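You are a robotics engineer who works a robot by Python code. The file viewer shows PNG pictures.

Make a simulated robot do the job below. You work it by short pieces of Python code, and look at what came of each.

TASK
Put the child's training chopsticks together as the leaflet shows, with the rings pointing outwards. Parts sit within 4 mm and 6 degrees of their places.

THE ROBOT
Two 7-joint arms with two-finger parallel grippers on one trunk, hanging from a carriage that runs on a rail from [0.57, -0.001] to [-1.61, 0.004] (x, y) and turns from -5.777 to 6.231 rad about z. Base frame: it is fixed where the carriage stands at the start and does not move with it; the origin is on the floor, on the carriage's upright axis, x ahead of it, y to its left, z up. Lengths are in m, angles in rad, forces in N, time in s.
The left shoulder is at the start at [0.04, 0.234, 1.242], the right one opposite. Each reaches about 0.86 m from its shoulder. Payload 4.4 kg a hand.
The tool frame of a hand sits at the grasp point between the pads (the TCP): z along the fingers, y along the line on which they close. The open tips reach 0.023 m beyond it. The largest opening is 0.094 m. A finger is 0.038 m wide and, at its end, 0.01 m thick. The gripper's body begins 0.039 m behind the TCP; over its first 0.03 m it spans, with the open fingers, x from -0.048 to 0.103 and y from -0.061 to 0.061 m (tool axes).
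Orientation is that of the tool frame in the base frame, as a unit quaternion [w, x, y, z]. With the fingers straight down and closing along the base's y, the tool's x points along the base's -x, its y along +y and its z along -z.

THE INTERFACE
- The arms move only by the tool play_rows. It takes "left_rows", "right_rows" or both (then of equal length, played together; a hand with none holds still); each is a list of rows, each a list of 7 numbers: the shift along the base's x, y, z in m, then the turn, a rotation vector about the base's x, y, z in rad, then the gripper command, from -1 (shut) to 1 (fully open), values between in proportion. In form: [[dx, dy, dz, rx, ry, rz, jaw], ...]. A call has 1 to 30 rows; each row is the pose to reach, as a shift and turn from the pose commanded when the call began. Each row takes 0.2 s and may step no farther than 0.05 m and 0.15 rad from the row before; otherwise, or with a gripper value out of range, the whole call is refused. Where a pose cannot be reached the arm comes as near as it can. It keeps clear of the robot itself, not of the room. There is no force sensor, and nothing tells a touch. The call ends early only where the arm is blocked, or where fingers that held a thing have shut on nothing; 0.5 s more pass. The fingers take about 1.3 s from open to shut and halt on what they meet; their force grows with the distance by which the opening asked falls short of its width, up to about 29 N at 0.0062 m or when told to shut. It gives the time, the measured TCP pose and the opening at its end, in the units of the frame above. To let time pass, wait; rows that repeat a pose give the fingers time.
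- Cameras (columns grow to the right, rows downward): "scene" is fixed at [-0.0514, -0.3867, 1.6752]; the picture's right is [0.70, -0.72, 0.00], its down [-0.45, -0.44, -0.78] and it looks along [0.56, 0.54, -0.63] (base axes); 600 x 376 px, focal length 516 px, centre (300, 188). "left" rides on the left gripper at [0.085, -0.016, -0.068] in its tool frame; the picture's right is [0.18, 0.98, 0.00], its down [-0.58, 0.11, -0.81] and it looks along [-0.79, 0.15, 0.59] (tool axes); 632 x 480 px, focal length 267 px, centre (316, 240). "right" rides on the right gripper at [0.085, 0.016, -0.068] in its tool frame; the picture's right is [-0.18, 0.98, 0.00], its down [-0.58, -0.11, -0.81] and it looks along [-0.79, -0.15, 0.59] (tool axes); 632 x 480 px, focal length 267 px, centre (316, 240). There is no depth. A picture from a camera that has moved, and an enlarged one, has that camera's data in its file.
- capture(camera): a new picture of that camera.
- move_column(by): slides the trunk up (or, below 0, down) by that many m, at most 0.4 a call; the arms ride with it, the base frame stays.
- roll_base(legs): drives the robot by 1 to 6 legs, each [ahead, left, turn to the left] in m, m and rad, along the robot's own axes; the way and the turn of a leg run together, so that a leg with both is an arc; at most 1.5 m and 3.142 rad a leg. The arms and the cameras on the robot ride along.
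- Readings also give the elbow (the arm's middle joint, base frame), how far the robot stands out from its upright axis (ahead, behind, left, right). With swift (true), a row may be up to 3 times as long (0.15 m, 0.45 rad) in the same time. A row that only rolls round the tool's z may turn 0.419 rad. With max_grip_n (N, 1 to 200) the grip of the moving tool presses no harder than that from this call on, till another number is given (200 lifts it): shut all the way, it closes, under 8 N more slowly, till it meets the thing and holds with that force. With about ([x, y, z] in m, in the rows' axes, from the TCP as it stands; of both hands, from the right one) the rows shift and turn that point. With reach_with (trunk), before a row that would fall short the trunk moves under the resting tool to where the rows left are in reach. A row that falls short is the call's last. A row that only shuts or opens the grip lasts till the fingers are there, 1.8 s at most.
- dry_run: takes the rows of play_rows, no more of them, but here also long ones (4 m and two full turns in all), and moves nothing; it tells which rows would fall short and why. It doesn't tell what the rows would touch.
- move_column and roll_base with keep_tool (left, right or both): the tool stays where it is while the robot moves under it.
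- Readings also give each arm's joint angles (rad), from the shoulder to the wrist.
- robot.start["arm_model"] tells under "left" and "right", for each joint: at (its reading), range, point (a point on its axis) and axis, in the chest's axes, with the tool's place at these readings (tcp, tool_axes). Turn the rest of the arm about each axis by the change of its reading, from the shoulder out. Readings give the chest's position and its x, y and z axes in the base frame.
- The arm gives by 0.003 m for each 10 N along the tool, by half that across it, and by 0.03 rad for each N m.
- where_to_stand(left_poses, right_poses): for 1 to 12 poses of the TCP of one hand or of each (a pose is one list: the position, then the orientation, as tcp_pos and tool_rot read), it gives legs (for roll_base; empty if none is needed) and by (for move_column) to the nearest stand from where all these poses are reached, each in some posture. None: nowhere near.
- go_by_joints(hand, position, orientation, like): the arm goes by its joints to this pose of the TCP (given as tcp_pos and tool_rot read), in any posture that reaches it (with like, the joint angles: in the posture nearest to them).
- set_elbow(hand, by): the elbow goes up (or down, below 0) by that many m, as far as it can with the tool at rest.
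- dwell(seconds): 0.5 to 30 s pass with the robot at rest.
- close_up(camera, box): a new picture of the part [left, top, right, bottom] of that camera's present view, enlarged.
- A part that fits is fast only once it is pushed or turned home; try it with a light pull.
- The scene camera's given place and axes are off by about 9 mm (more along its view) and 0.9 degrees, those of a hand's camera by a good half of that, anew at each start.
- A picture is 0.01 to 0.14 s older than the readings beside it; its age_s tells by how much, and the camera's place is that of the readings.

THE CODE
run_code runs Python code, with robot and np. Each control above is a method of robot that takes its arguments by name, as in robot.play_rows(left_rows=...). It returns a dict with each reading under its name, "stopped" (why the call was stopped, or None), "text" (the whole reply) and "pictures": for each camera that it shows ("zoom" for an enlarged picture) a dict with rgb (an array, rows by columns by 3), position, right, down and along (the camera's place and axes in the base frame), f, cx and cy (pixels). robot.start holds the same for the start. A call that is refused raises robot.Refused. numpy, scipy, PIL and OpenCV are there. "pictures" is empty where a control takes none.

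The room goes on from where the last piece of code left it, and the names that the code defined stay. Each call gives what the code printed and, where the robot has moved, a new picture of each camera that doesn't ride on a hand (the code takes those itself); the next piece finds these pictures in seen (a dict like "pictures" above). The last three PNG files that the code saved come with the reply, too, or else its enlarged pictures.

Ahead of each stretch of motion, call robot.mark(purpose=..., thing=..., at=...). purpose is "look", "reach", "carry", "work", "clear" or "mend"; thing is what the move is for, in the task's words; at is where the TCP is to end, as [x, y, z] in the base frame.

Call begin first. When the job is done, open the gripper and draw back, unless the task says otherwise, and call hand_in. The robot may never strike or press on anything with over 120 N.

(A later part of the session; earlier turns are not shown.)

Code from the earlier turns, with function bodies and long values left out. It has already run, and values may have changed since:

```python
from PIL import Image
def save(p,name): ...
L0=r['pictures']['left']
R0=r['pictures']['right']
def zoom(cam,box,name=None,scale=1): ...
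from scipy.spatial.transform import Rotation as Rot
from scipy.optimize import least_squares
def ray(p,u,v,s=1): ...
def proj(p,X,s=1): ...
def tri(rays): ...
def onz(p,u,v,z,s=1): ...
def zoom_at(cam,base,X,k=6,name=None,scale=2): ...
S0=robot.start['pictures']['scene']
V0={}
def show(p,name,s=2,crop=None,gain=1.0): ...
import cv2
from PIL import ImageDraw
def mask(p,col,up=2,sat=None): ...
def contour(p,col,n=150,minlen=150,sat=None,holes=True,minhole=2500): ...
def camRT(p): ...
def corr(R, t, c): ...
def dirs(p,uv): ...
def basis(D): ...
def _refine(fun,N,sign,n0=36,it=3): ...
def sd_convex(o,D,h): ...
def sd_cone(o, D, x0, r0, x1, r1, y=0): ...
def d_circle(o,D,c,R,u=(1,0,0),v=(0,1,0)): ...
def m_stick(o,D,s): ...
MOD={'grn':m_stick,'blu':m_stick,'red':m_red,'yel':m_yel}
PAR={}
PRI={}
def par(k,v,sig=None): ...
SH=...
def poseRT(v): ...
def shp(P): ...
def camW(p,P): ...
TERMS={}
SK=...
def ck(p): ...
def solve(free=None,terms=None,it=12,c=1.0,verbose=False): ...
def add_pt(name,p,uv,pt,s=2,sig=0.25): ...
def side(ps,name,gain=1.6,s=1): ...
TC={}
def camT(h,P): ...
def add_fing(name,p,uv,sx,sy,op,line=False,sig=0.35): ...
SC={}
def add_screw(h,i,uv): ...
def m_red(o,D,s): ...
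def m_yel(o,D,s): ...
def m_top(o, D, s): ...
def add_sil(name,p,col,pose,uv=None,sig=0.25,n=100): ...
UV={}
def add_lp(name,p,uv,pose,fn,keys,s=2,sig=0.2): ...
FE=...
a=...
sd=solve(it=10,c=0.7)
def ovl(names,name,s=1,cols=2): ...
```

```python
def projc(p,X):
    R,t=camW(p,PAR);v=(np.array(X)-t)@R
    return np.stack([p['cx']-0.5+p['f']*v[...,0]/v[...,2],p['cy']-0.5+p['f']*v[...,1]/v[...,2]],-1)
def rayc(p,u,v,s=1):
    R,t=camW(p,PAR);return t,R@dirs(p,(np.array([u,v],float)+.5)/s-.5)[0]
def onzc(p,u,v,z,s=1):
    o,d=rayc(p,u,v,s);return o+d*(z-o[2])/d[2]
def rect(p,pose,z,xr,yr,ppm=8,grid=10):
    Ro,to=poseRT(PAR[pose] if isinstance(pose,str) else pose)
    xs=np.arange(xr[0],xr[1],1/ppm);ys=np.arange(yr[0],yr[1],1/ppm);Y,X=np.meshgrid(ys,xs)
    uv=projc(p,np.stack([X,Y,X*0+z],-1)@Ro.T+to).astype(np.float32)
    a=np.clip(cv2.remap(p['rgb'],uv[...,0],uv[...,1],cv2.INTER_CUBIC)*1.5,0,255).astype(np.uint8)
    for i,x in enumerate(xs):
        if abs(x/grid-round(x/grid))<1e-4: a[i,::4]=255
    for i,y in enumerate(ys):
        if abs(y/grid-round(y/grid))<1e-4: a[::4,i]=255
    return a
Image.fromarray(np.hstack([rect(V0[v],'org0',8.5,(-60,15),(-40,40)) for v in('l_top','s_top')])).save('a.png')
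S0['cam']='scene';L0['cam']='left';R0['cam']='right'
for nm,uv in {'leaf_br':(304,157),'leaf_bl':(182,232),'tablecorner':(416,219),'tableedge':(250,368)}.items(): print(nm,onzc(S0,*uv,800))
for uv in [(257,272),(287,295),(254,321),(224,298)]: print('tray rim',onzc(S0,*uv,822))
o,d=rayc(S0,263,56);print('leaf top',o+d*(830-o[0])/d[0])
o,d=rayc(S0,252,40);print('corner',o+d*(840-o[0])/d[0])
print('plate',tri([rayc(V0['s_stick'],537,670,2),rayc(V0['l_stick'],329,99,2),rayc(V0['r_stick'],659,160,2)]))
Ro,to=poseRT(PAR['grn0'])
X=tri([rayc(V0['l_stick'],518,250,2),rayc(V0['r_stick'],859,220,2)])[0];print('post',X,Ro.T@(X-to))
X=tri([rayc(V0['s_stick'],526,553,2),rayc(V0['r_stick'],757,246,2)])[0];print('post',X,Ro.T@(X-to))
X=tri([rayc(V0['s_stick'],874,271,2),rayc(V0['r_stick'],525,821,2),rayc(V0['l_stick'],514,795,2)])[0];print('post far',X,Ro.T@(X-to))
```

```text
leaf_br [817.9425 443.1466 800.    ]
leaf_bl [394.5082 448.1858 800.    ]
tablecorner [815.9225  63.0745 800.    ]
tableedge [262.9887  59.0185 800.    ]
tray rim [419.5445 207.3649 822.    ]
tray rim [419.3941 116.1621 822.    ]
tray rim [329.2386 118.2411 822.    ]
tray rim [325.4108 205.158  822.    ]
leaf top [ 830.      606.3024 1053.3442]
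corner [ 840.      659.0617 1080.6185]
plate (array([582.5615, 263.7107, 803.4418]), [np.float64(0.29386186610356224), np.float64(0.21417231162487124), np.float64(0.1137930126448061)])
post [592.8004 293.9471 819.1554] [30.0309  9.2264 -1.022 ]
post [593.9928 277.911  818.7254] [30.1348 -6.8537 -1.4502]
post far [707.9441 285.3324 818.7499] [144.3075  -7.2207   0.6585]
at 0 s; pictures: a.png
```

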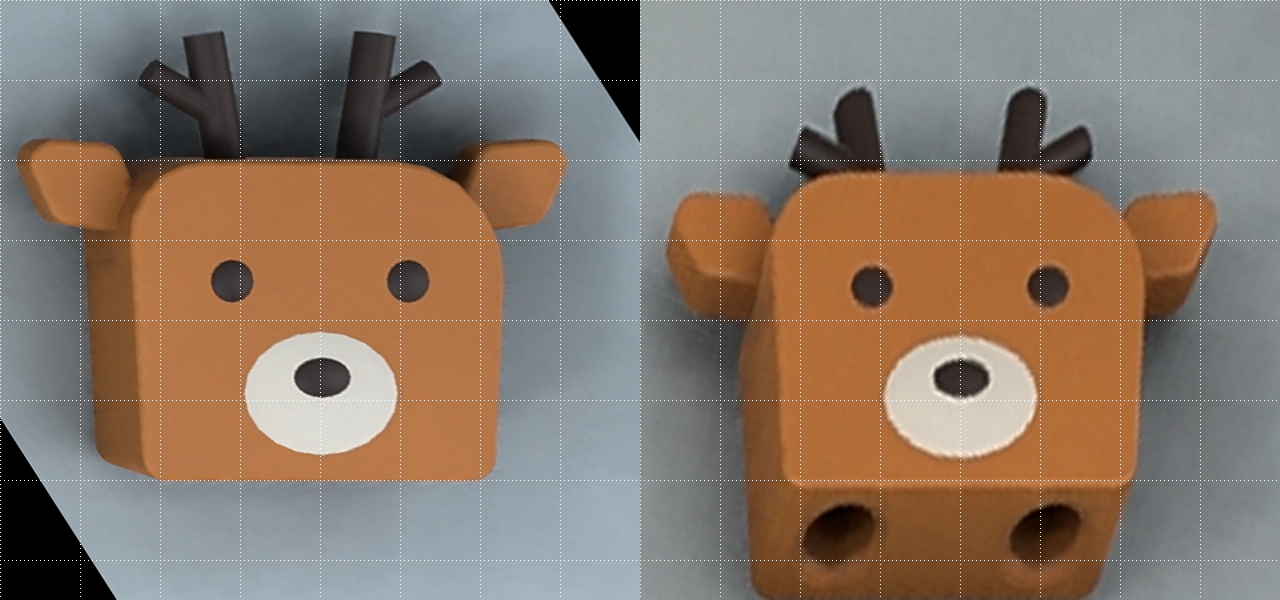

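```python
print('baseboard',onzc(R0,50,106,0),onzc(R0,357,42,0))
V0['s_above']=zoom('scene',[218,118,318,181]);V0['s_above']['cam']='scene'
# leaflet plane
ang=np.degrees(np.arctan2(253,161))
Rl=Rot.from_euler('ZY',[-90,ang],degrees=True)
lp=np.r_[700,445,800,Rl.as_euler('ZYX',degrees=True)]
Image.fromarray(rect(V0['s_above'],lp,0,(-150,0),(-40,110),6,grid=10)).save('a.png')
def TR(phi,th=0,roll=0):
    R=Rot.from_euler('ZXY',[phi,roll,th],degrees=True).as_matrix()
    return R@np.diag([1.,-1,-1])
def quat(R):
    q=Rot.from_matrix(R).as_quat();return [float(x) for x in (q[3],*q[:3])]
def qR(q): return Rot.from_quat([*q[1:],q[0]]).as_matrix()
CMD={h:(np.array(robot.start[h+'_tcp_pos']),qR(robot.start[h+'_tool_rot'])) for h in('left','right')}
def row(h,p,R,j):
    return [float(x) for x in np.r_[np.array(p)-CMD[h][0],Rot.from_matrix(R@CMD[h][1].T).as_rotvec(),j]]
def left_in_top(th,zc=-6.5,ear=-28.5):
    t=np.radians(th);R=TR(180,th)
    sc=ear+(4-zc)*np.tan(t)
    return np.array([sc,0,zc])-R@np.array([19,0,23]),R
for thl in (20,25,30):
  pl,Rl_=left_in_top(thl);print(thl,pl)
  for s,thr in ((70,0),(60,0),(50,0),(55,12),(45,12)):
    Ra=Rot.from_euler('z',-95,degrees=True).as_matrix();pa=np.array([.45,.03,.92])
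    Lp=(pa+Ra@pl/1e3,Ra@Rl_);Rp=(pa+Ra@np.array([s,-20,15])/1e3,Ra@TR(0,thr))
    lr=[row('left',Lp[0]+[0,.15,.05],TR(130),0),row('left',*Lp,0),row('left',*Lp,0)]
    rr=[row('right',Rp[0]+[0,-.15,.05],TR(220),0),row('right',Rp[0]+[0,-.1,0],Rp[1],0),row('right',*Rp,0)]
    r=robot.dry_run(left_rows=lr,right_rows=rr);print('  ',s,thr,r['text'])
print(r)
```

```text
baseboard [  820.348  -1285.2731     0.    ] [827.1108 100.9732   0.    ]
20 [-14.6906  -0.      21.6113]
   70 0 every row is in reach
   60 0 every row is in reach
   50 0 every row is in reach
   55 12 every row is in reach
   45 12 every row is in reach
25 [-16.1041  -0.      22.3748]
   70 0 every row is in reach
   60 0 every row is in reach
   50 0 every row is in reach
   55 12 every row is in reach
   45 12 every row is in reach
30 [-17.4833  -0.      22.9186]
   70 0 every row is in reach
   60 0 every row is in reach
   50 0 every row is in reach
   55 12 every row is in reach
   45 12 every row is in reach
{'stopped': None, 'text': 'every row is in reach', 'every row is in reach': '', 'pictures': {}}
at 0 s; pictures: scene, a.png
```

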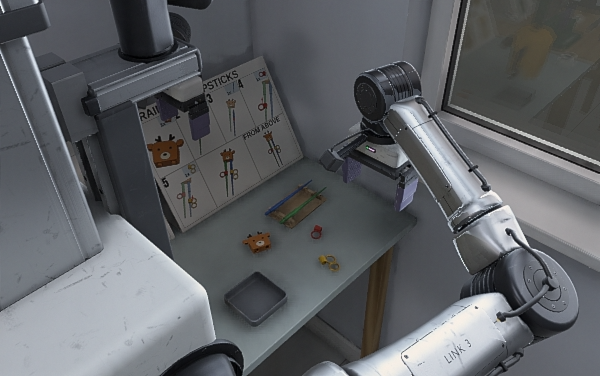

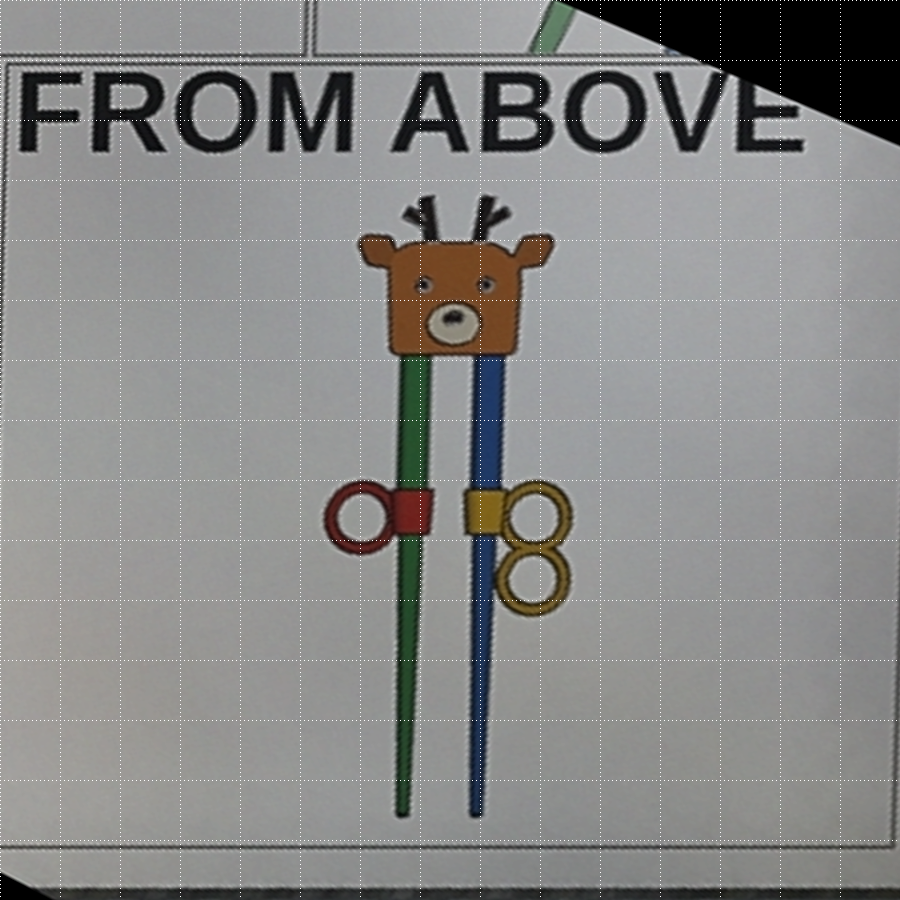

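```python
for thl in (20,25):
  pl,Rl_=left_in_top(thl)
  for s,thr in ((45,0),(40,0),(30,0),(20,0),(0,0)):
    Lp=(pa+Ra@pl/1e3,Ra@Rl_);Rp=(pa+Ra@np.array([s,-20,15])/1e3,Ra@TR(0,thr))
    lr=[row('left',Lp[0]+[0,.15,.05],TR(130),0),row('left',*Lp,0),row('left',*Lp,0)]
    rr=[row('right',Rp[0]+[0,-.15,.05],TR(220),0),row('right',Rp[0]+[0,-.1,0],Rp[1],0),row('right',*Rp,0)]
    r=robot.dry_run(left_rows=lr,right_rows=rr);print(thl,s,thr,r['text'])
AM=robot.start['arm_model']
def fk(h,q):
    m=AM[h];R=np.eye(3);t=np.zeros(3);P=[]
    for i in range(7):
        a=np.array(m['axis'][i]);p=np.array(m['point'][i]);P.append(R@p+t)
        Ri=Rot.from_rotvec(a/np.linalg.norm(a)*(q[i]-m['at'][i])).as_matrix()
        t=t+R@(p-Ri@p);R=R@Ri
    return R@np.array(m['tcp'])+t,R@np.array(m['tool_axes']).T,np.array(P)
def ik(h,p,R,st,q0,w=0.01):
    Rb=Rot.from_euler('z',st[1],degrees=True).as_matrix();tb=np.array([st[0],0,st[2]]);pc=Rb.T@(p-tb);Rc=Rb.T@R
    rg=np.array(AM[h]['range']);q0=np.clip(q0,rg[:,0]+.01,rg[:,1]-.01)
    def f(q):
        a,b,_=fk(h,q);return np.r_[(a-pc)*10,Rot.from_matrix(b@Rc.T).as_rotvec(),w*(q-q0)[:6]]
    s=least_squares(f,q0,bounds=(rg[:,0],rg[:,1]));a,b,P=fk(h,s.x)
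    return s.x,np.linalg.norm(s.fun[:6]),(Rb@P[3]+tb)
for st in ((0.10,45,1.2),(0.12,52,1.22),(0.2,35,1.2)):
    print('stand',st);psi=-65;pa=np.array([.43,.30,.88]);Ra=Rot.from_euler('z',psi,degrees=True).as_matrix()
    q=np.array(AM['left']['at']);q[6]=-1.5
    for nm,p,R in (('grasp',[.49,.277,.83],TR(68,25)),('hold',pa+Ra@[-.016,0,.022],TR(psi+180,25))):
        q,e,el=ik('left',np.array(p),R,st,q);print(' L',nm,q.round(2),round(e,3),el.round(2))
    q=np.array(AM['right']['at']);q[6]=-1.5
    for nm,p,R in (('green',[.63,.287,.83],TR(4,10)),('blue',[.63,.335,.83],TR(4,10)),('ins',pa+Ra@[.05,0,.015],TR(psi,10)),('red',[.615,.2,.823],TR(-69)),('yel',[.56,.12,.823],TR(-114)),('thrR',pa+Ra@[.2,-.02,.015],TR(psi,0,-10)),('thrY',pa+Ra@[.2,.02,.015],TR(psi,0,7)),('homeY',pa+Ra@[.07,.02,.015],TR(psi,0,7))):
        q,e,el=ik('right',np.array(p),R,st,q);print(' R',nm,q.round(2),round(e,3),el.round(2))
```

```text
20 45 0 every row is in reach
20 40 0 every row is in reach
20 30 0 every row is in reach
20 20 0 right hand would fall short: row 3 (row 3: the arm would meet the other arm; short by 0.011 m and 0.0 rad; another posture of the arm reaches the last pose; with reach_with the robot looks for a place from which the rows are in reach)
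20 0 0 right hand would fall short: row 3 (row 3: the arm would meet the other arm; short by 0.032 m and 0.0 rad; another posture of the arm reaches the last pose; with reach_with the robot looks for a place from which the rows are in reach)
25 45 0 every row is in reach
25 40 0 every row is in reach
25 30 0 every row is in reach
25 20 0 right hand would fall short: row 3 (row 3: the arm would meet the other arm; short by 0.003 m and 0.0 rad; another posture of the arm reaches the last pose; with reach_with the robot looks for a place from which the rows are in reach)
25 0 0 right hand would fall short: row 3 (row 3: the arm would meet the other arm; short by 0.023 m and 0.0 rad; another posture of the arm reaches the last pose; with reach_with the robot looks for a place from which the rows are in reach)
stand (0.1, 45, 1.2)
 L grasp [ 0.86 -0.01 -1.07  1.2   1.16 -1.75 -1.71] 0.0 [0.19 0.38 0.97]
 L hold [ 0.75  0.29 -0.93  1.77  1.14 -1.66 -0.78] 0.0 [0.09 0.44 0.95]
 R green [ 0.96  0.47 -1.12  1.28  1.19 -1.58 -1.73] 0.0 [ 0.6  -0.03  1.01]
 R blue [ 1.02  0.33 -1.13  1.07  1.18 -1.56 -1.79] 0.0 [0.59 0.02 1.02]
 R ins [ 0.93  0.54 -1.24  2.01  1.04 -1.59  0.11] 0.0 [ 0.61 -0.06  1.01]
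 R red [ 0.88  0.71 -1.19  1.69  1.06 -1.52 -0.26] 0.0 [ 0.62 -0.13  1.02]
 R yel [ 0.78  0.9  -1.23  2.02  1.02 -1.5   0.69] 0.0 [ 0.62 -0.2   1.03]
 R thrR [ 0.86  0.89 -1.2   2.2   1.28 -1.66  0.  ] 0.0 [ 0.63 -0.19  1.04]
 R thrY [ 0.89  0.9  -1.24  2.23  0.99 -1.65  0.01] 0.0 [ 0.63 -0.19  1.05]
 R homeY [ 0.99  0.53 -1.3   2.    0.97 -1.74  0.12] 0.0 [ 0.61 -0.05  1.02]
stand (0.12, 52, 1.22)
 L grasp [ 0.84 -0.11 -1.12  1.11  1.12 -1.73 -1.8 ] 0.0 [0.19 0.36 0.98]
 L hold [ 0.74  0.2  -0.98  1.71  1.11 -1.65 -0.87] 0.0 [0.08 0.41 0.96]
 R green [ 0.87  0.63 -1.1   1.44  1.2  -1.52 -1.62] 0.0 [ 0.64 -0.04  1.02]
 R blue [ 0.93  0.5  -1.11  1.26  1.18 -1.52 -1.67] 0.0 [0.63 0.01 1.03]
 R ins [ 0.85  0.65 -1.23  2.11  0.98 -1.56  0.21] 0.0 [ 0.64 -0.04  1.02]
 R red [ 0.78  0.85 -1.18  1.8   1.03 -1.46 -0.15] 0.0 [ 0.66 -0.12  1.04]
 R yel [ 0.67  1.02 -1.23  2.11  0.96 -1.42  0.81] 0.0 [ 0.66 -0.18  1.05]
 R thrR [ 0.76  1.01 -1.2   2.3   1.22 -1.57  0.11] 0.0 [ 0.67 -0.17  1.06]
 R thrY [ 0.78  1.01 -1.24  2.32  0.92 -1.6   0.13] 0.0 [ 0.67 -0.17  1.07]
 R homeY [ 0.9   0.64 -1.29  2.09  0.92 -1.73  0.23] 0.0 [ 0.64 -0.03  1.03]
stand (0.2, 35, 1.2)
 L grasp [ 0.65  0.42 -0.99  1.78  1.22 -1.76 -1.45] 0.0 [0.21 0.45 0.93]
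 L hold [ 0.52  0.7  -0.79  2.22  1.19 -1.58 -0.61] 0.0 [0.11 0.5  0.95]
 R green [ 0.97  0.23 -1.24  1.37  1.14 -1.6  -1.57] 0.0 [ 0.66 -0.04  1.  ]
 R blue [ 1.01  0.1  -1.24  1.16  1.13 -1.58 -1.63] 0.0 [0.64 0.01 1.01]
 R ins [ 0.97  0.22 -1.41  1.99  0.98 -1.64  0.26] 0.0 [ 0.65 -0.03  0.99]
 R red [ 0.93  0.46 -1.36  1.77  1.   -1.59 -0.09] 0.0 [ 0.68 -0.12  1.  ]
 R yel [ 0.86  0.62 -1.43  2.09  0.94 -1.6   0.87] 0.0 [ 0.68 -0.18  0.99]
 R thrR [ 0.94  0.56 -1.38  2.25  1.22 -1.73  0.22] 0.0 [ 0.69 -0.15  1.01]
 R thrY [ 0.99  0.56 -1.45  2.27  0.95 -1.75  0.22] 0.0 [ 0.7  -0.15  1.02]
 R homeY [ 1.03  0.2  -1.47  1.97  0.95 -1.79  0.28] 0.0 [ 0.66 -0.02  1.01]
at 0 s; pictures: scene
```

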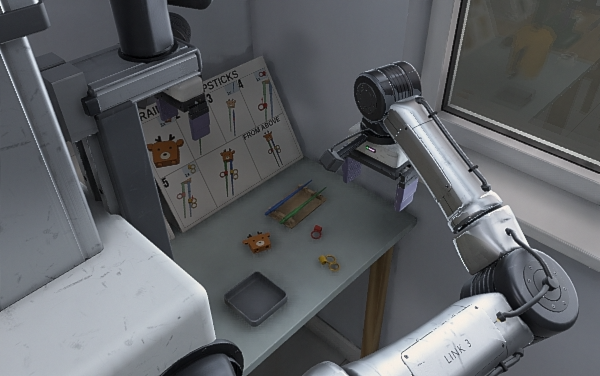

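```python
from scipy.spatial.transform import Slerp
from scipy.ndimage import gaussian_filter1d
JAW={'left':1.,'right':1.};LOG=[]
def jw(mm): return float(np.clip(2*mm/94-1,-1,1))
def dense(h,wps,blend=0.012):
    P=[CMD[h][0]]+[np.array(w[0],float) for w in wps];Rs=[CMD[h][1]]+[w[1] for w in wps];J=[JAW[h]]
    for w in wps: J.append(J[-1] if len(w)<3 or w[2] is None else w[2])
    d=[max(np.linalg.norm(P[i+1]-P[i]),Rot.from_matrix(Rs[i+1]@Rs[i].T).magnitude()/3,1e-5) for i in range(len(wps))]
    s=np.r_[0,np.cumsum(d)];u=np.linspace(0,s[-1],400)
    X=np.stack([np.interp(u,s,np.array(P)[:,k]) for k in range(3)],1)-P[0]
    RV=(Slerp(s,Rot.from_matrix(Rs))(np.clip(u,0,s[-1]))*Rot.from_matrix(Rs[0].T)).as_rotvec()
    A=np.hstack([X,RV])
    if len(wps)>1 and blend:
        B=np.vstack([2*A[0]-A[:0:-1],A,2*A[-1]-A[-2::-1]]);A=gaussian_filter1d(B,blend/(u[1]-u[0]),axis=0,mode='nearest')[399:799]
    return np.hstack([A,np.interp(u,s,J)[:,None]]),s[-1]
def plan(left=None,right=None,v=0.044,blend=0.012,ramp=0.25,nmin=2):
    D={h:dense(h,w,blend) for h,w in(('left',left),('right',right)) if w}
    n=max(nmin,int(np.ceil(max(L for _,L in D.values())/v/(1-ramp))));assert n<=30,n
    t=(np.arange(n)+.5)/n;w=np.minimum(1,np.minimum(t,1-t)/ramp);f=np.cumsum(w)/w.sum()
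    return {h+'_rows':np.stack([np.interp(f,np.linspace(0,1,400),A[:,k]) for k in range(7)],1).tolist() for h,(A,_) in D.items()}
def play(rows,**kw):
    global ST
    r=robot.play_rows(**rows,**kw);ST=r
    for h in('left','right'):
        if h+'_rows' in rows:
            l=np.array(rows[h+'_rows'][-1]);CMD[h]=(CMD[h][0]+l[:3],Rot.from_rotvec(l[3:6]).as_matrix()@CMD[h][1]);JAW[h]=float(l[6])
    report(r);return r
def report(r):
    print('t',r['time'],'stopped:',r['stopped'],'chest',r.get('chest position'))
    for h in('left','right'):
        print(h,r[h+'_tcp_pos'],'err mm',((np.array(r[h+'_tcp_pos'])-CMD[h][0])*1e3).round(1),'mrad',(Rot.from_matrix(qR(r[h+'_tool_rot'])@CMD[h][1].T).as_rotvec()*1e3).round(1),'open',r[h+'_opening'],r[h+'_joint angles'],r[h+'_elbow'])
    LOG.append(({k:v for k,v in r.items() if k!='pictures'},dict(CMD)))
pl,Rl_=left_in_top(20,zc=-6,ear=-28)
Ro,to=poseRT(PAR['org0']);GL=((to+Ro@pl)/1e3,Ro@Rl_);print(GL[0])
rows=plan(left=[(GL[0]+[0,0,.05],GL[1],jw(64))],right=[([.573,-.167,.93],TR(-41),jw(30))])
d=robot.dry_run(**rows);print(len(rows['left_rows']),d['text'])
if 'every row' in d['text']:
    robot.mark(purpose='reach',thing='deer topper of the training chopsticks',at=[float(x) for x in GL[0]])
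    r=play(rows);print(r['text'],r['pictures'].keys())
```

```text
[0.489  0.2755 0.8301]
25 every row is in reach
t 5.5 stopped: None chest [0.0002, 0.0005, 1.2438]
left [0.4892, 0.2745, 0.8809] err mm [ 0.2 -1.   0.8] mrad [ 5.3 -3.7  2.5] open 0.0641 [0.754, 0.853, -0.981, 1.648, 1.4, -1.443, -1.337] [0.2335, 0.4999, 1.0626]
right [0.5733, -0.1666, 0.9314] err mm [0.3 0.4 1.4] mrad [-0.5  4.4  2.5] open 0.032 [1.306, 0.564, -1.587, 1.491, 1.36, -1.4, -1.484] [0.3612, -0.4072, 1.1535]
time: 5.5
left_tcp_pos: [0.4892, 0.2745, 0.8809]
left_tool_rot: [0.096, 0.817, 0.551, -0.141]
left_opening: 0.0641
left_joint angles: [0.754, 0.853, -0.981, 1.648, 1.4, -1.443, -1.337]
left_elbow: [0.2335, 0.4999, 1.0626]
right_tcp_pos: [0.5733, -0.1666, 0.9314]
right_tool_rot: [0.001, 0.937, -0.349, -0.002]
right_opening: 0.032
right_joint angles: [1.306, 0.564, -1.587, 1.491, 1.36, -1.4, -1.484]
right_elbow: [0.3612, -0.4072, 1.1535]
left joints allow a turn about the tool's z of: [1.571, -4.363]
right joints allow a turn about the tool's z of: [4.538, -1.396]
trunk travel left (down, up): [-0.379, 0.391]
robot x, y, heading: [0.0022, 0.0026, -0.001]
stands out: [0.653, 0.094, 0.582, 0.479]
chest position: [0.0002, 0.0005, 1.2438]
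chest axes: [[1.0, 0.0, 0.0], [0.0, 1.0, -0.0001], [0.0, 0.0001, 1.0]] dict_keys([])
at 6 s; pictures: scene
```

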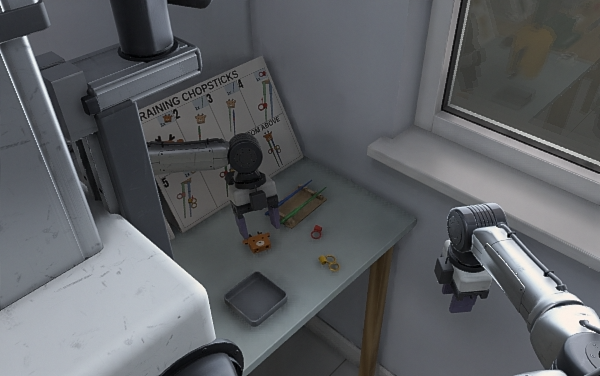

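```python
NZ={}
def tag(p,cam):
    p['cam']=cam
    if cam!='scene':
        key=(cam,tuple(np.round(p['position'],5)),tuple(np.round(p['along'],5)))
        if key not in NZ:
            NZ[key]='nz%s%d'%(cam[0],len(NZ));par(NZ[key],np.zeros(6),[.3,.3,.3,1,1,1])
        p['nz']=NZ[key]
    return p
def cap(cam): return tag(robot.capture(camera=cam)['pictures'][cam],cam)
def zat(base,X,k=6):
    u,v=projc(base,X) if len(X)==3 else X;H,W=base['rgb'].shape[:2];w=W/k/2;h=H/k/2
    u=min(max(u,w),W-w); v=min(max(v,h),H-h)
    return tag(zoom(base['cam'],[float(u-w),float(v-h),float(u+w),float(v+h)]),base['cam'])
L1=cap('left');R1=cap('right')
for h,p in(('left',L1),('right',R1)):
    R,t=camRT(p);Rt=qR(ST[h+'_tool_rot']);print(Rt.T@(t-ST[h+'_tcp_pos']),Rot.from_matrix(TC[h][0].T@Rt.T@R).as_rotvec()*1e3)
side([L1,R1],'a.png',1.3)
show(zat(S0,(190,115),5),'b.png',2,gain=1.6)
V0['s_g1']=zat(S0,(255,215),5);show(V0['s_g1'],'c.png',2,gain=1.6)
```

```text
[ 0.0864 -0.0159 -0.0696] [ 0.6765 -2.0844 -0.1136]
[ 0.0845  0.0184 -0.0692] [ 0.55   -0.3071 -0.4242]
at 6 s; pictures: a.png, b.png, c.png
```

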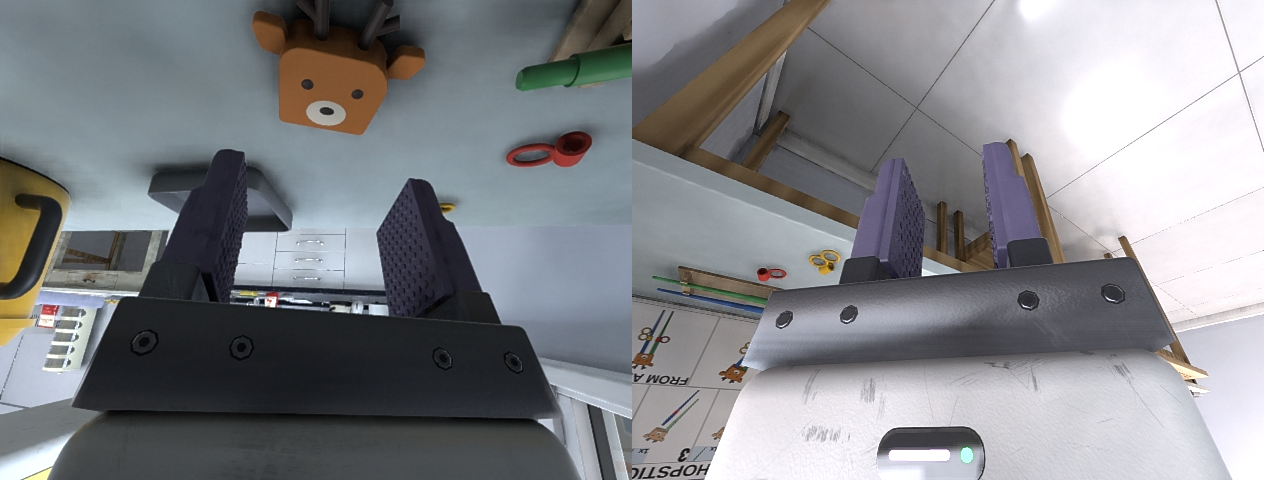

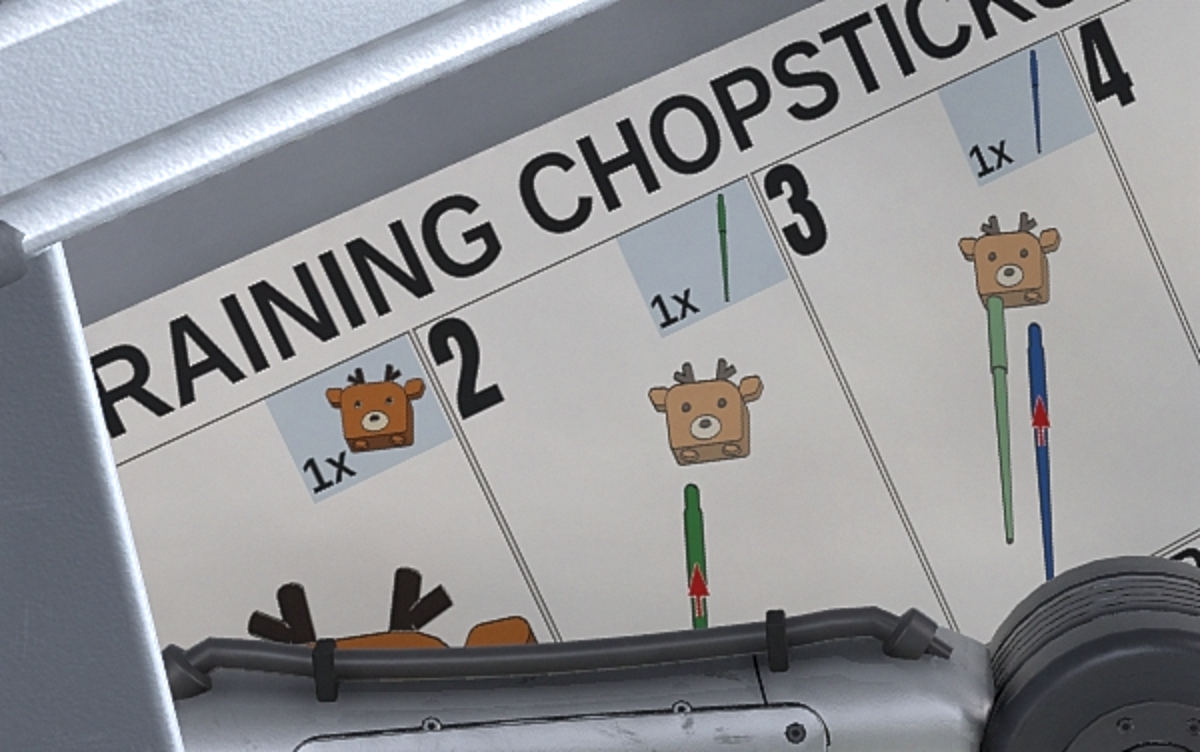

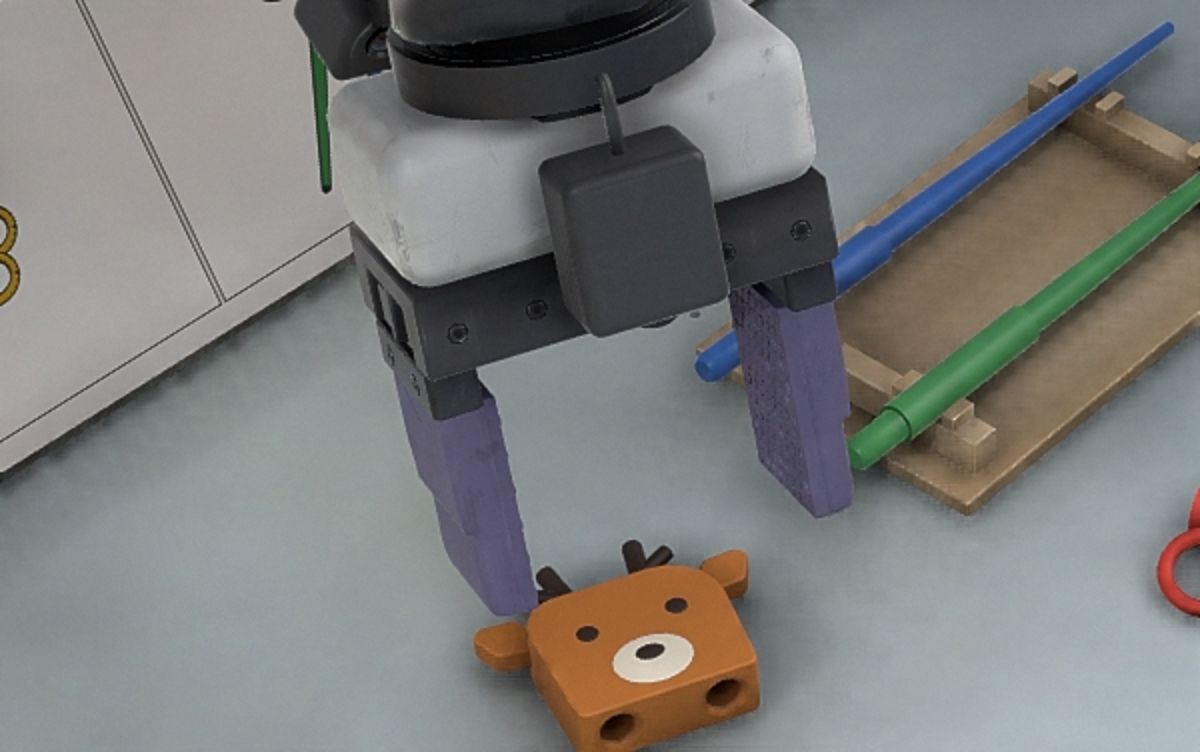

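```python
def tag(p,cam):
    p['cam']=cam
    if cam!='scene':
        key=(cam,tuple(np.round(p['position'],5)),tuple(np.round(p['along'],5)))
        if key not in NZ:
            NZ[key]='nz%s%d'%(cam[0],len(NZ));par(NZ[key],np.zeros(6),[.7,.7,.7,1.5,1.5,1.5])
        p['nz']=NZ[key]
    return p
for k in NZ.values(): par(k,np.zeros(6),[.7,.7,.7,1.5,1.5,1.5])
for k,p in V0.items(): tag(p,p['cam'])
print(NZ.values())
for t in TERMS:
    if t[0]=='f' or t.startswith('scr'): continue
    for h,v in(('left','l_top'),('right','r_ring')):
        if 'c_'+h in TERMS[t][1]: TERMS[t][1].append(V0[v]['nz'])
V0['l1_top']=zat(L1,(338,70),3.3);V0['l1_red']=zat(L1,(565,110),3.5);V0['r1_a']=zat(R1,(168,265),5);V0['r1_b']=zat(R1,(78,288),5)
side([V0['l1_top'],V0['l1_red']],'a.png',1.5);side([V0['r1_a'],V0['r1_b']],'b.png',1.3)
def blob(p,uv,rad,dark=True):
    u,v=map(int,np.round(uv));x0=max(u-rad,0);y0=max(v-rad,0);a=p['rgb'][y0:v+rad+1,x0:u+rad+1].astype(np.float32)
    a=cv2.resize(cv2.GaussianBlur(a,(0,0),.6),None,fx=4,fy=4,interpolation=cv2.INTER_LINEAR);c=a[...,0]-a[...,2]
    m=(c<np.percentile(c,85)*0.55).astype(np.uint8);n,lab,st,ce=cv2.connectedComponentsWithStats(m)
    ce=(ce+.5)/4-.5+[x0,y0];d=np.linalg.norm(ce-uv,axis=1);d[0]=1e9;d[st[:,4]<200]=1e9;return ce[d.argmin()]
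for v in('l1_top','l_top','s_top'):
    Ro,to=poseRT(PAR['org0'])
    for k in('eyeG','eyeB','muz'):
        uv=projc(V0[v],Ro@FE[k][0](PAR)+to);print(v,k,uv,blob(V0[v],uv,85 if k=='muz' else 35))
```

```text
dict_values(['nzl0', 'nzr1', 'nzl2', 'nzr3'])
l1_top eyeG [218.3362 279.674 ] [214.8483 278.1989]
l1_top eyeB [382.9058 312.3144] [379.7489 311.021 ]
l1_top muz [279.1074 376.6671] [276.0444 372.7286]
l_top eyeG [323.1622 211.3969] [323.9183 211.9518]
l_top eyeB [292.0772 313.9884] [292.72   314.2892]
l_top muz [237.4898 221.6862] [238.7271 221.1088]
s_top eyeG [279.6896 176.4847] [280.1341 177.3126]
s_top eyeB [332.7474 159.584 ] [333.1231 160.3358]
s_top muz [319.1102 190.8462] [319.3893 191.7745]
at 6 s; pictures: a.png, b.png
```

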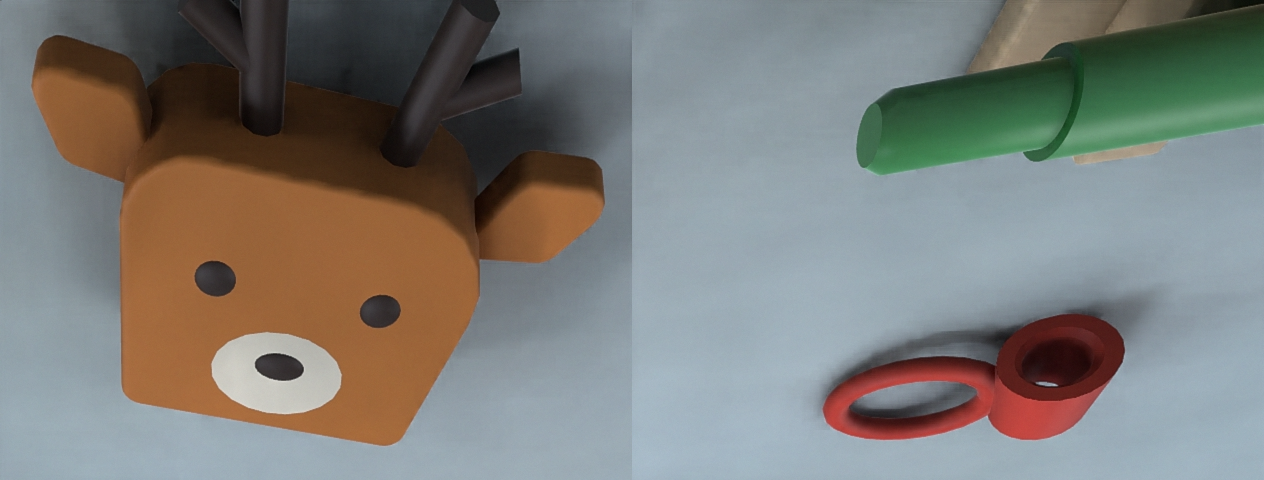

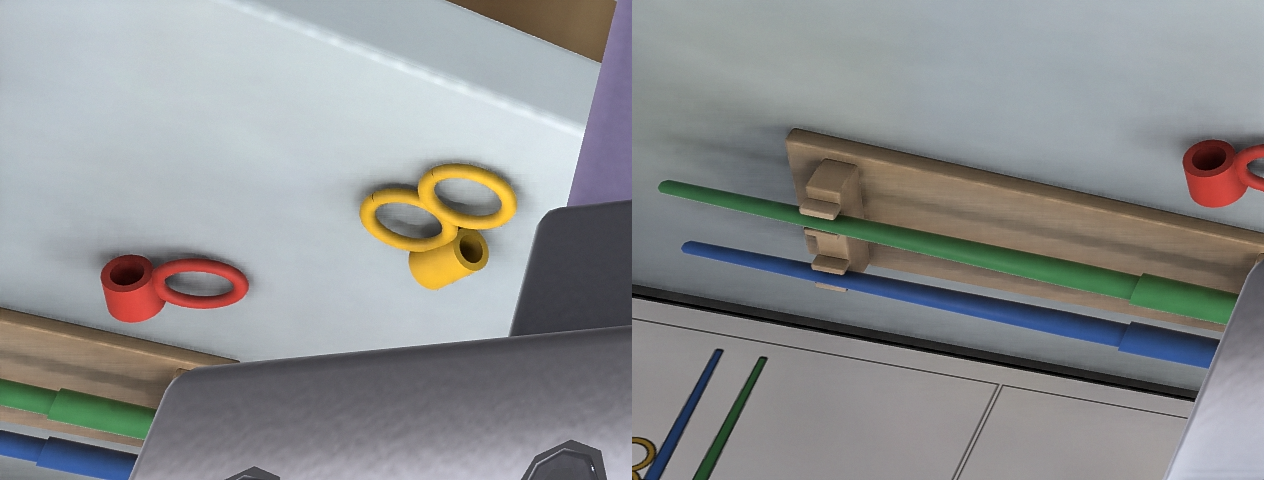

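```python
SH['W2']=46.5
for k,v,s in(('W2',46.5,2),('W',44,2),('r1',2,1),('r2',10,2),('D',40,2),('H',17,2)): par(k,v,s)
SK['org']=['W','W2','H','D','r1','r2','re']
def m_top(o,D,s):
    def h(n):
        q=np.hypot(n[...,0],n[...,1]);ay=np.abs(n[...,1]);e=s['re']
        return np.maximum(-s['r1']*n[...,0]+ay*(s['W']/2-s['r1'])+(s['r1']-e)*q,(-s['D']+s['r2'])*n[...,0]+ay*(s['W2']/2-s['r2'])+(s['r2']-e)*q)+np.abs(n[...,2])*(s['H']/2-e)+e
    return sd_convex(o,D,h)
MOD['org']=m_top
def gated(name,p,col,pose,gate=1.5,n=120,sig=0.3,keep=None,sat=None):
    uv=contour(p,col,600,holes=col!='org',sat=sat)
    if keep is not None: uv=uv[keep(uv)]
    if len(uv)==0: print('none',name);return
    add_sil(name,p,col,pose,uv,sig=1);r=TERMS[name][0](PAR);uv=uv[np.abs(r)<gate]
    if len(uv)<13: print('few',name);del TERMS[name];return
    uv=uv[np.linspace(0,len(uv)-1,min(n,len(uv))).astype(int)];add_sil(name,p,col,pose,uv,sig=sig);return name
par('eye',[-24.7,11,8.6],[5,5,2]);par('muz',[-10.7,8.6],[5,2])
TERMS['eyez']=(lambda P:np.array([(P['eye'][2]-P['H'][0]/2-.1)/.15,(P['muz'][1]-P['H'][0]/2-.1)/.15]),['eye','muz','H'])
def add_face(v,p,pose,sig=0.1,rad=35):
    Ro,to=poseRT(PAR[pose]);out=[]
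    for k in('eyeG','eyeB'):
        uv=blob(p,projc(p,Ro@FE[k][0](PAR)+to),rad);add_lp('p'+v+pose+k,p,uv,pose,*FE[k],s=1,sig=sig);out.append('p'+v+pose+k)
    return out
for v in('l1_top','l_top','s_top'):
    add_face(v,V0[v],'org0');gated(v+'org',V0[v],'org','org0')
for v,c in(('l1_red','red'),('l1_red','grn'),('r1_a','red'),('r1_a','yel'),('r1_b','grn'),('r1_b','blu')): gated(v+c,V0[v],c,c+'0',gate=4,n=80)
par('tab',800)
def lowest(P,k):
    Ro,to=poseRT(P[k]);s=shp(P);n=Ro.T@[0,0,-1.];q=np.hypot(n[1],n[2])
    a=[-n[0]*s['sl']/2+s['sr']*q,n[0]*s['sl']/2+s['sr2']*q]
    c=(s['rx'],-s['ry']) if k[0]=='r' else (s['yx2'],s['yy2'])
    return to[2]-np.array(a+[n[0]*c[0]+n[1]*c[1]+s['rR']*np.hypot(n[0],n[1])+s['tr']])
TERMS['tab']=(lambda P:np.r_[lowest(P,'red0').mean(),lowest(P,'yel0').mean(),P['org0'][2]-P['H'][0]/2]/.2-P['tab']/.2,['tab','red0','yel0','org0','H'])
sd=solve(it=8,c=0.7)
def pr(sd):
    for k in sd:
        if k[0]!='b' or k.startswith('blu'): print(k,PAR[k].round(2),sd[k].round(2) if len(sd[k])>1 else '',end='\n' if len(sd[k])>1 else '; ')
pr(sd);print(lowest(PAR,'red0'),lowest(PAR,'yel0'))
def toolW(p):
    R,t=camW(p,PAR);Rc,tc=camT(p['cam'],PAR);Rt=R@Rc.T;return Rt,t-Rt@tc
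for p in(L1,R1):
    Rt,tt=toolW(p);h=p['cam'];print(h,tt-CMD[h][0]*1e3,Rot.from_matrix(Rt@CMD[h][1].T).as_rotvec()*1e3)
ovl(['l1_toporg',['l1_redred','l1_redgrn'],['r1_ared','r1_ayel'],'l_toporg'],'a.png')
for a,b in(((65,160),(765,310)),((545,262),(612,803))):
    o,d=rayc(V0['l1_top'],*a);Ro,to=poseRT(PAR['org0']);print([(Ro.T@(onzc(V0['l1_top'],*a,to[2]+z)-to)).round(1) for z in(3,5,7)])
```

```text
rh0 [2.95] ; lc [1.68] ; rh [3.64] ; l1 [15.65] ; rt [4.59] ; l2 [63.02] ; rs [3.39] ; l3 [81.58] ; L [179.29] ; rtip [1.19] ; sl [15.76] ; sr [7.39] ; rx [2.03] ; ry [17.42] ; rR [10.89] ; tr [1.9] ; yx1 [1.99] ; yy1 [17.49] ; yx2 [24.] ; yy2 [17.5] ; yR [10.91] ; c_scene [-4.11  2.61  8.57 -2.86 -0.81 16.39] [1.68 1.28 1.71 1.05 1.46 1.1 ]
c_left [-1.33 -3.71  5.49  4.28 -7.7  -2.99] [0.19 0.32 0.6  1.34 1.32 0.78]
c_right [-2.28  3.78 -1.63  1.08  9.92  3.03] [0.16 0.33 0.63 1.19 1.25 0.72]
grn0 [562.43 282.55 821.24   3.78   1.14  -0.  ] [0.49 0.5  0.63 0.07 0.06 0.01]
blu0 [559.34 331.03 821.45   3.35   1.15  -0.  ] [0.52 0.54 0.66 0.07 0.06 0.01]
red0 [619.83 213.04 807.18 -69.6    3.66   9.71] [0.52 0.49 0.64 0.5  0.21 0.19]
yel0 [ 551.63  137.23  807.11 -114.62    3.57   -7.09] [0.47 0.45 0.62 0.79 0.19 0.23]
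fing [18.72  0.65 23.01] [0.16 0.25 0.3 ]
screw [ 26.67  39.24  21.52 -48.01] [0.49 0.37 0.2  0.5 ]
sr2 [6.41] ; W [43.87] ; H [16.21] ; D [39.52] ; r1 [2.84] ; r2 [9.23] ; re [0.73] ; eye [-24.85  11.     7.86] [0.11 0.05 0.08]
muz [-10.85   8.14] [0.19 0.16]
hole [12.99  0.  ] [0.19 0.01]
org0 [ 482.69  262.08  808.77 -112.24   -0.02   -0.01] [0.46 0.49 0.63 0.13 0.05 0.05]
nzl0 [-0.25  0.    0.62 -0.62 -0.08 -0.12] [0.48 0.5  0.52 1.3  1.17 1.1 ]
nzr1 [-0.68 -0.14 -0.32  1.1  -0.41 -1.55] [0.52 0.56 0.62 1.29 1.2  1.04]
nzl2 [ 0.36  0.13  0.14  0.42 -0.67  0.39] [0.58 0.56 0.52 1.3  1.09 1.02]
nzr3 [-0.1  -0.13 -0.42 -0.52  0.26  1.14] [0.48 0.53 0.53 1.31 1.14 1.03]
W2 [46.68] ; tab [800.33] ; [800.3093 800.2724 800.25  ] [800.227  800.2158 800.0498]
left [ 0.2343 -0.1274  1.4623] [ 5.4609 -2.901   0.4942]
right [-0.9636 -0.8019  2.2287] [-0.4954  1.8453  3.0985]
[array([-32.5, -30.4,   3. ]), array([-34.2, -30.1,   5. ]), array([-35.8, -29.8,   7. ])]
[array([-32.6,  30.4,   3. ]), array([-34.2,  29.5,   5. ]), array([-35.8,  28.6,   7. ])]
at 6 s; pictures: a.png
```

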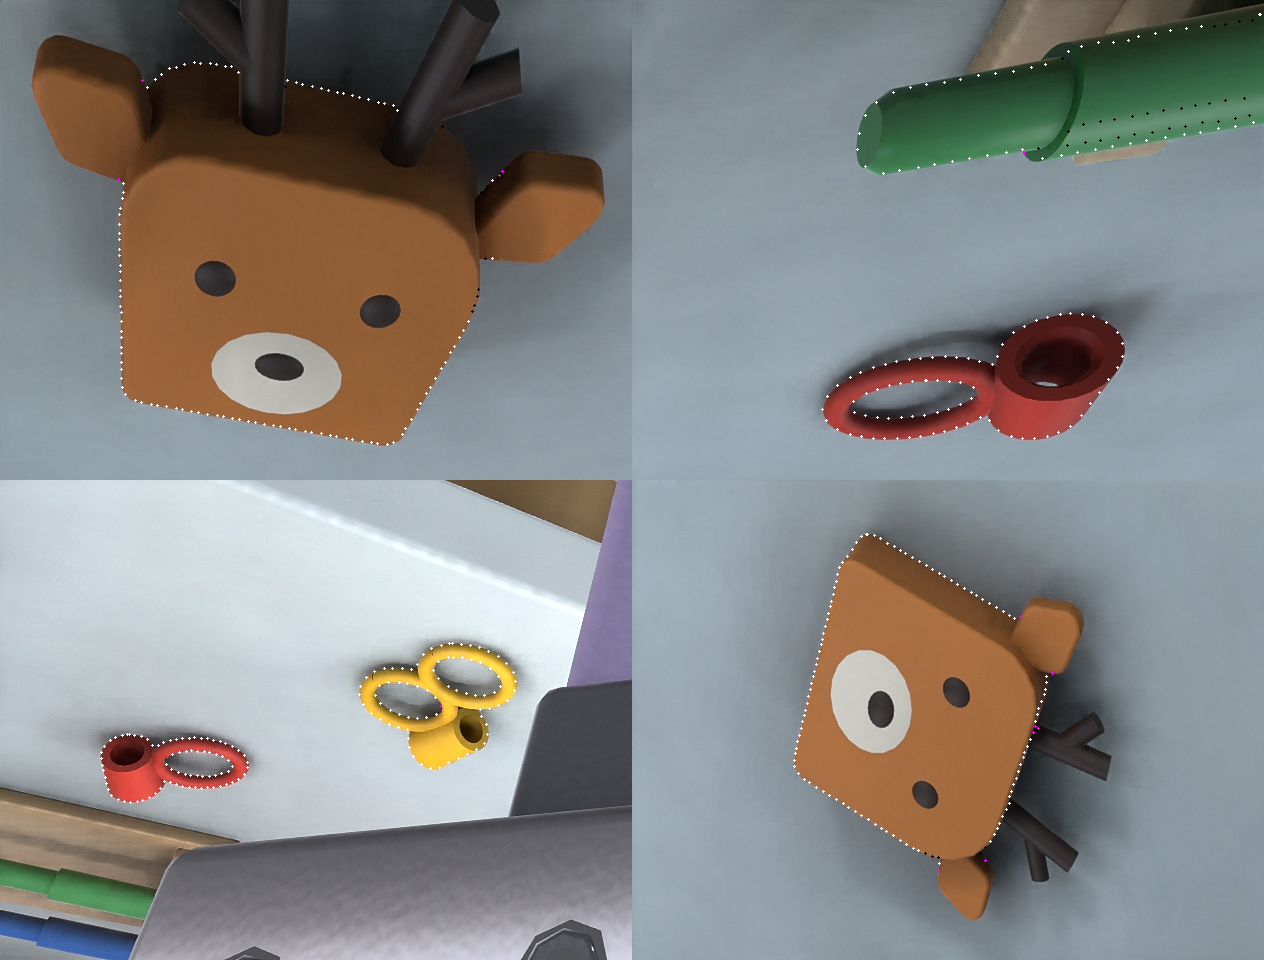

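```python
def fl(x): return [float(v) for v in x]
def grip(h,mm,**kw): return play({h+'_rows':[[0,0,0,0,0,0,jw(mm)]]},**kw)
Ro,to=poseRT(PAR['org0']);GL=((to+Ro@pl)/1e3,Ro@Rl_)
Rt,tt=toolW(L1);off=tt/1e3-CMD['left'][0]
robot.mark(purpose='reach',thing='deer topper',at=fl(GL[0]))
rows=plan(left=[(GL[0]-off*0.8,GL[1],jw(57))],v=0.014)
rows['left_rows'].append(rows['left_rows'][-1][:6]+[-1])
r=play(rows)
L2=cap('left');V0['l2_top']=zat(L2,to+Ro@[-22,0,5],2.6);V0['s2_top']=zat(S0,to,6)
show(V0['l2_top'],'a.png',1.5,gain=1.5);show(V0['s2_top'],'b.png',1.5,gain=1.6)
```

```text
t 8.2 stopped: None chest [0.0002, 0.0006, 1.2437]
left [0.4885, 0.2752, 0.8303] err mm [ 0.5 -0.3  0.6] mrad [ 5.1 -4.6 -0. ] open 0.0429 [0.698, 0.813, -1.004, 1.557, 1.354, -1.368, -1.403] [0.2307, 0.4865, 1.0404]
right [0.5733, -0.1664, 0.9317] err mm [0.3 0.6 1.7] mrad [1.4 3.7 0.6] open 0.032 [1.306, 0.564, -1.585, 1.491, 1.36, -1.4, -1.482] [0.3612, -0.4072, 1.1535]
at 8 s; pictures: scene, a.png, b.png
```

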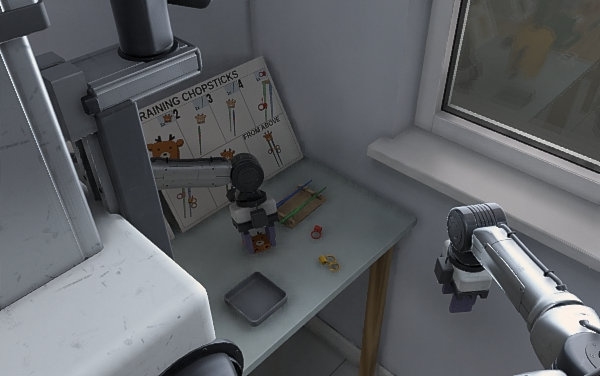

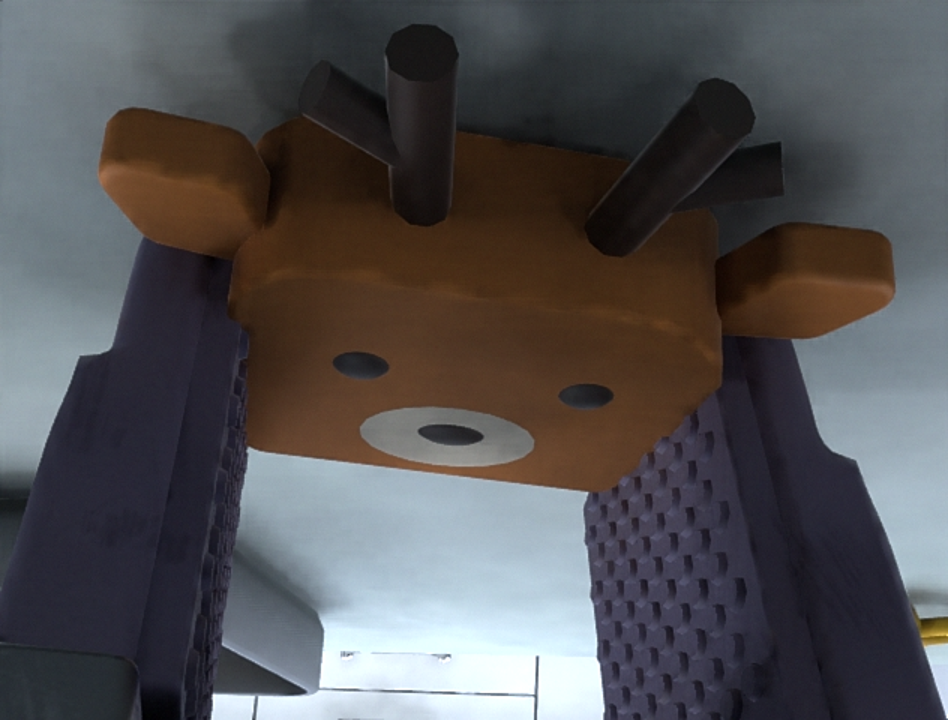

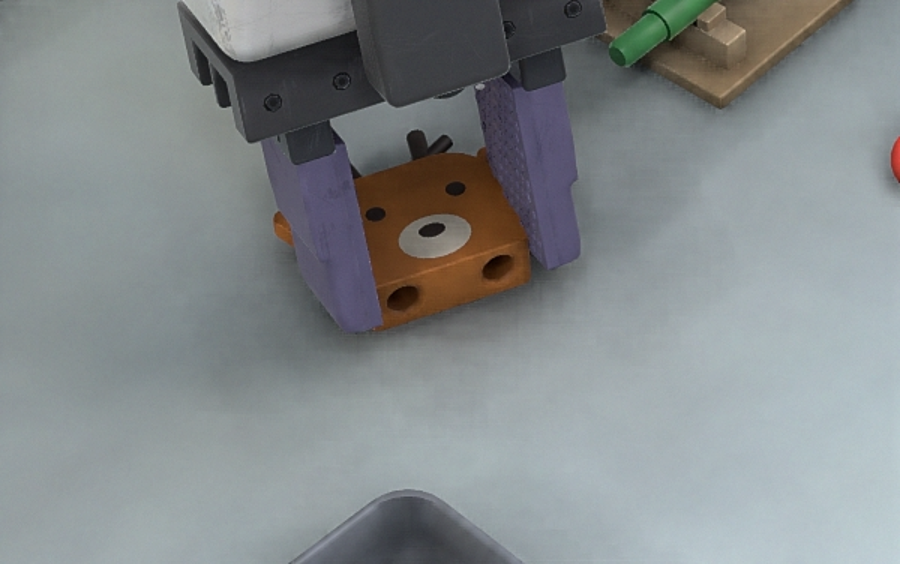

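```python
par('org1',PAR['org0'],[3,3,.3,3,.5,.3]);ts=[]
for v in('l2_top','s2_top'): ts+=add_face(v,V0[v],'org1')
solve(free=['org1',L2['nz']],terms=ts,it=4)
ts.append(gated('l2org',V0['l2_top'],'org','org1',gate=0.8))
pr(solve(free=['org1',L2['nz']],terms=ts,it=6,c=.5))
def rel(A,B): return A[0].T@B[0],A[0].T@(B[1]-A[1])
def mul(A,B): return A[0]@B[0],A[0]@B[1]+A[1]
def inv(A): return A[0].T,-A[0].T@A[1]
def vec(A): return np.r_[A[1],Rot.from_matrix(A[0]).as_euler('ZYX',degrees=True)]
def cmdT(h): return CMD[h][1],CMD[h][0]*1e3
def offs(p):
    Rt,tt=toolW(p);h=p['cam'];return (tt-CMD[h][0]*1e3).round(2),(Rot.from_matrix(Rt@CMD[h][1].T).as_rotvec()*1e3).round(1)
TOPinL=rel(toolW(L2),poseRT(PAR['org1']));print(vec(inv(TOPinL)),offs(L2))
o,d=rayc(S0,380,139);X=o+d*(840-o[0])/d[0];print('sill',X,onzc(S0,367,146,X[2]),onzc(S0,445,187,X[2]))
PSI=-80;HOLD=(Rot.from_euler('z',PSI,degrees=True).as_matrix(),np.array([425,305,858.]))
T=mul(HOLD,inv(TOPinL));dR=Rot.from_rotvec([-.005,.004,0]).as_matrix()
robot.mark(purpose='carry',thing='deer topper',at=fl(T[1]/1e3))
rows=plan(left=[(CMD['left'][0]+[-.004,0,.03],CMD['left'][1]),(T[1]/1e3,dR@T[0])],v=0.03)
print(robot.dry_run(**rows)['text']);r=play(rows)
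L3=cap('left');V0['l3_top']=zat(L3,projc(L2,to+Ro@[-22,0,5]),2.6);V0['s3_top']=zat(S0,HOLD[1],6)
show(L3,'a.png',1.5,gain=1.5);show(V0['s3_top'],'b.png',2,gain=1.8)
```

```text
org1 [ 482.2   262.65  808.87 -112.18    0.1     0.05] [0.23 0.22 0.26 0.32 0.2  0.16]
nzl4 [-0.09 -0.55  0.11  0.35  0.1   0.01] [0.21 0.34 0.3  1.43 1.45 1.46]
[ -14.4509    0.0076   21.5485 -179.9984   19.8054  179.9098] (array([-0.32,  0.51,  0.75]), array([ 4. , -4.4,  1.6]))
sill [840.     208.0084 956.8707] [794.9133 212.995  956.8707] [785.5631  -6.2323 956.8707]
every row is in reach
t 10.7 stopped: None chest [0.0004, 0.0002, 1.2419]
left [0.4226, 0.3181, 0.8797] err mm [ 0.1 -1.1  0.2] mrad [ 1.  -2.5  0.1] open 0.0429 [0.534, 1.117, -0.904, 1.936, 1.33, -1.168, -0.756] [0.1528, 0.5595, 1.091]
right [0.5732, -0.1664, 0.9313] err mm [0.2 0.6 1.3] mrad [-0.5  4.4  0.6] open 0.032 [1.307, 0.565, -1.585, 1.492, 1.36, -1.4, -1.482] [0.3612, -0.4072, 1.1535]
at 11 s; pictures: scene, a.png, b.png
```

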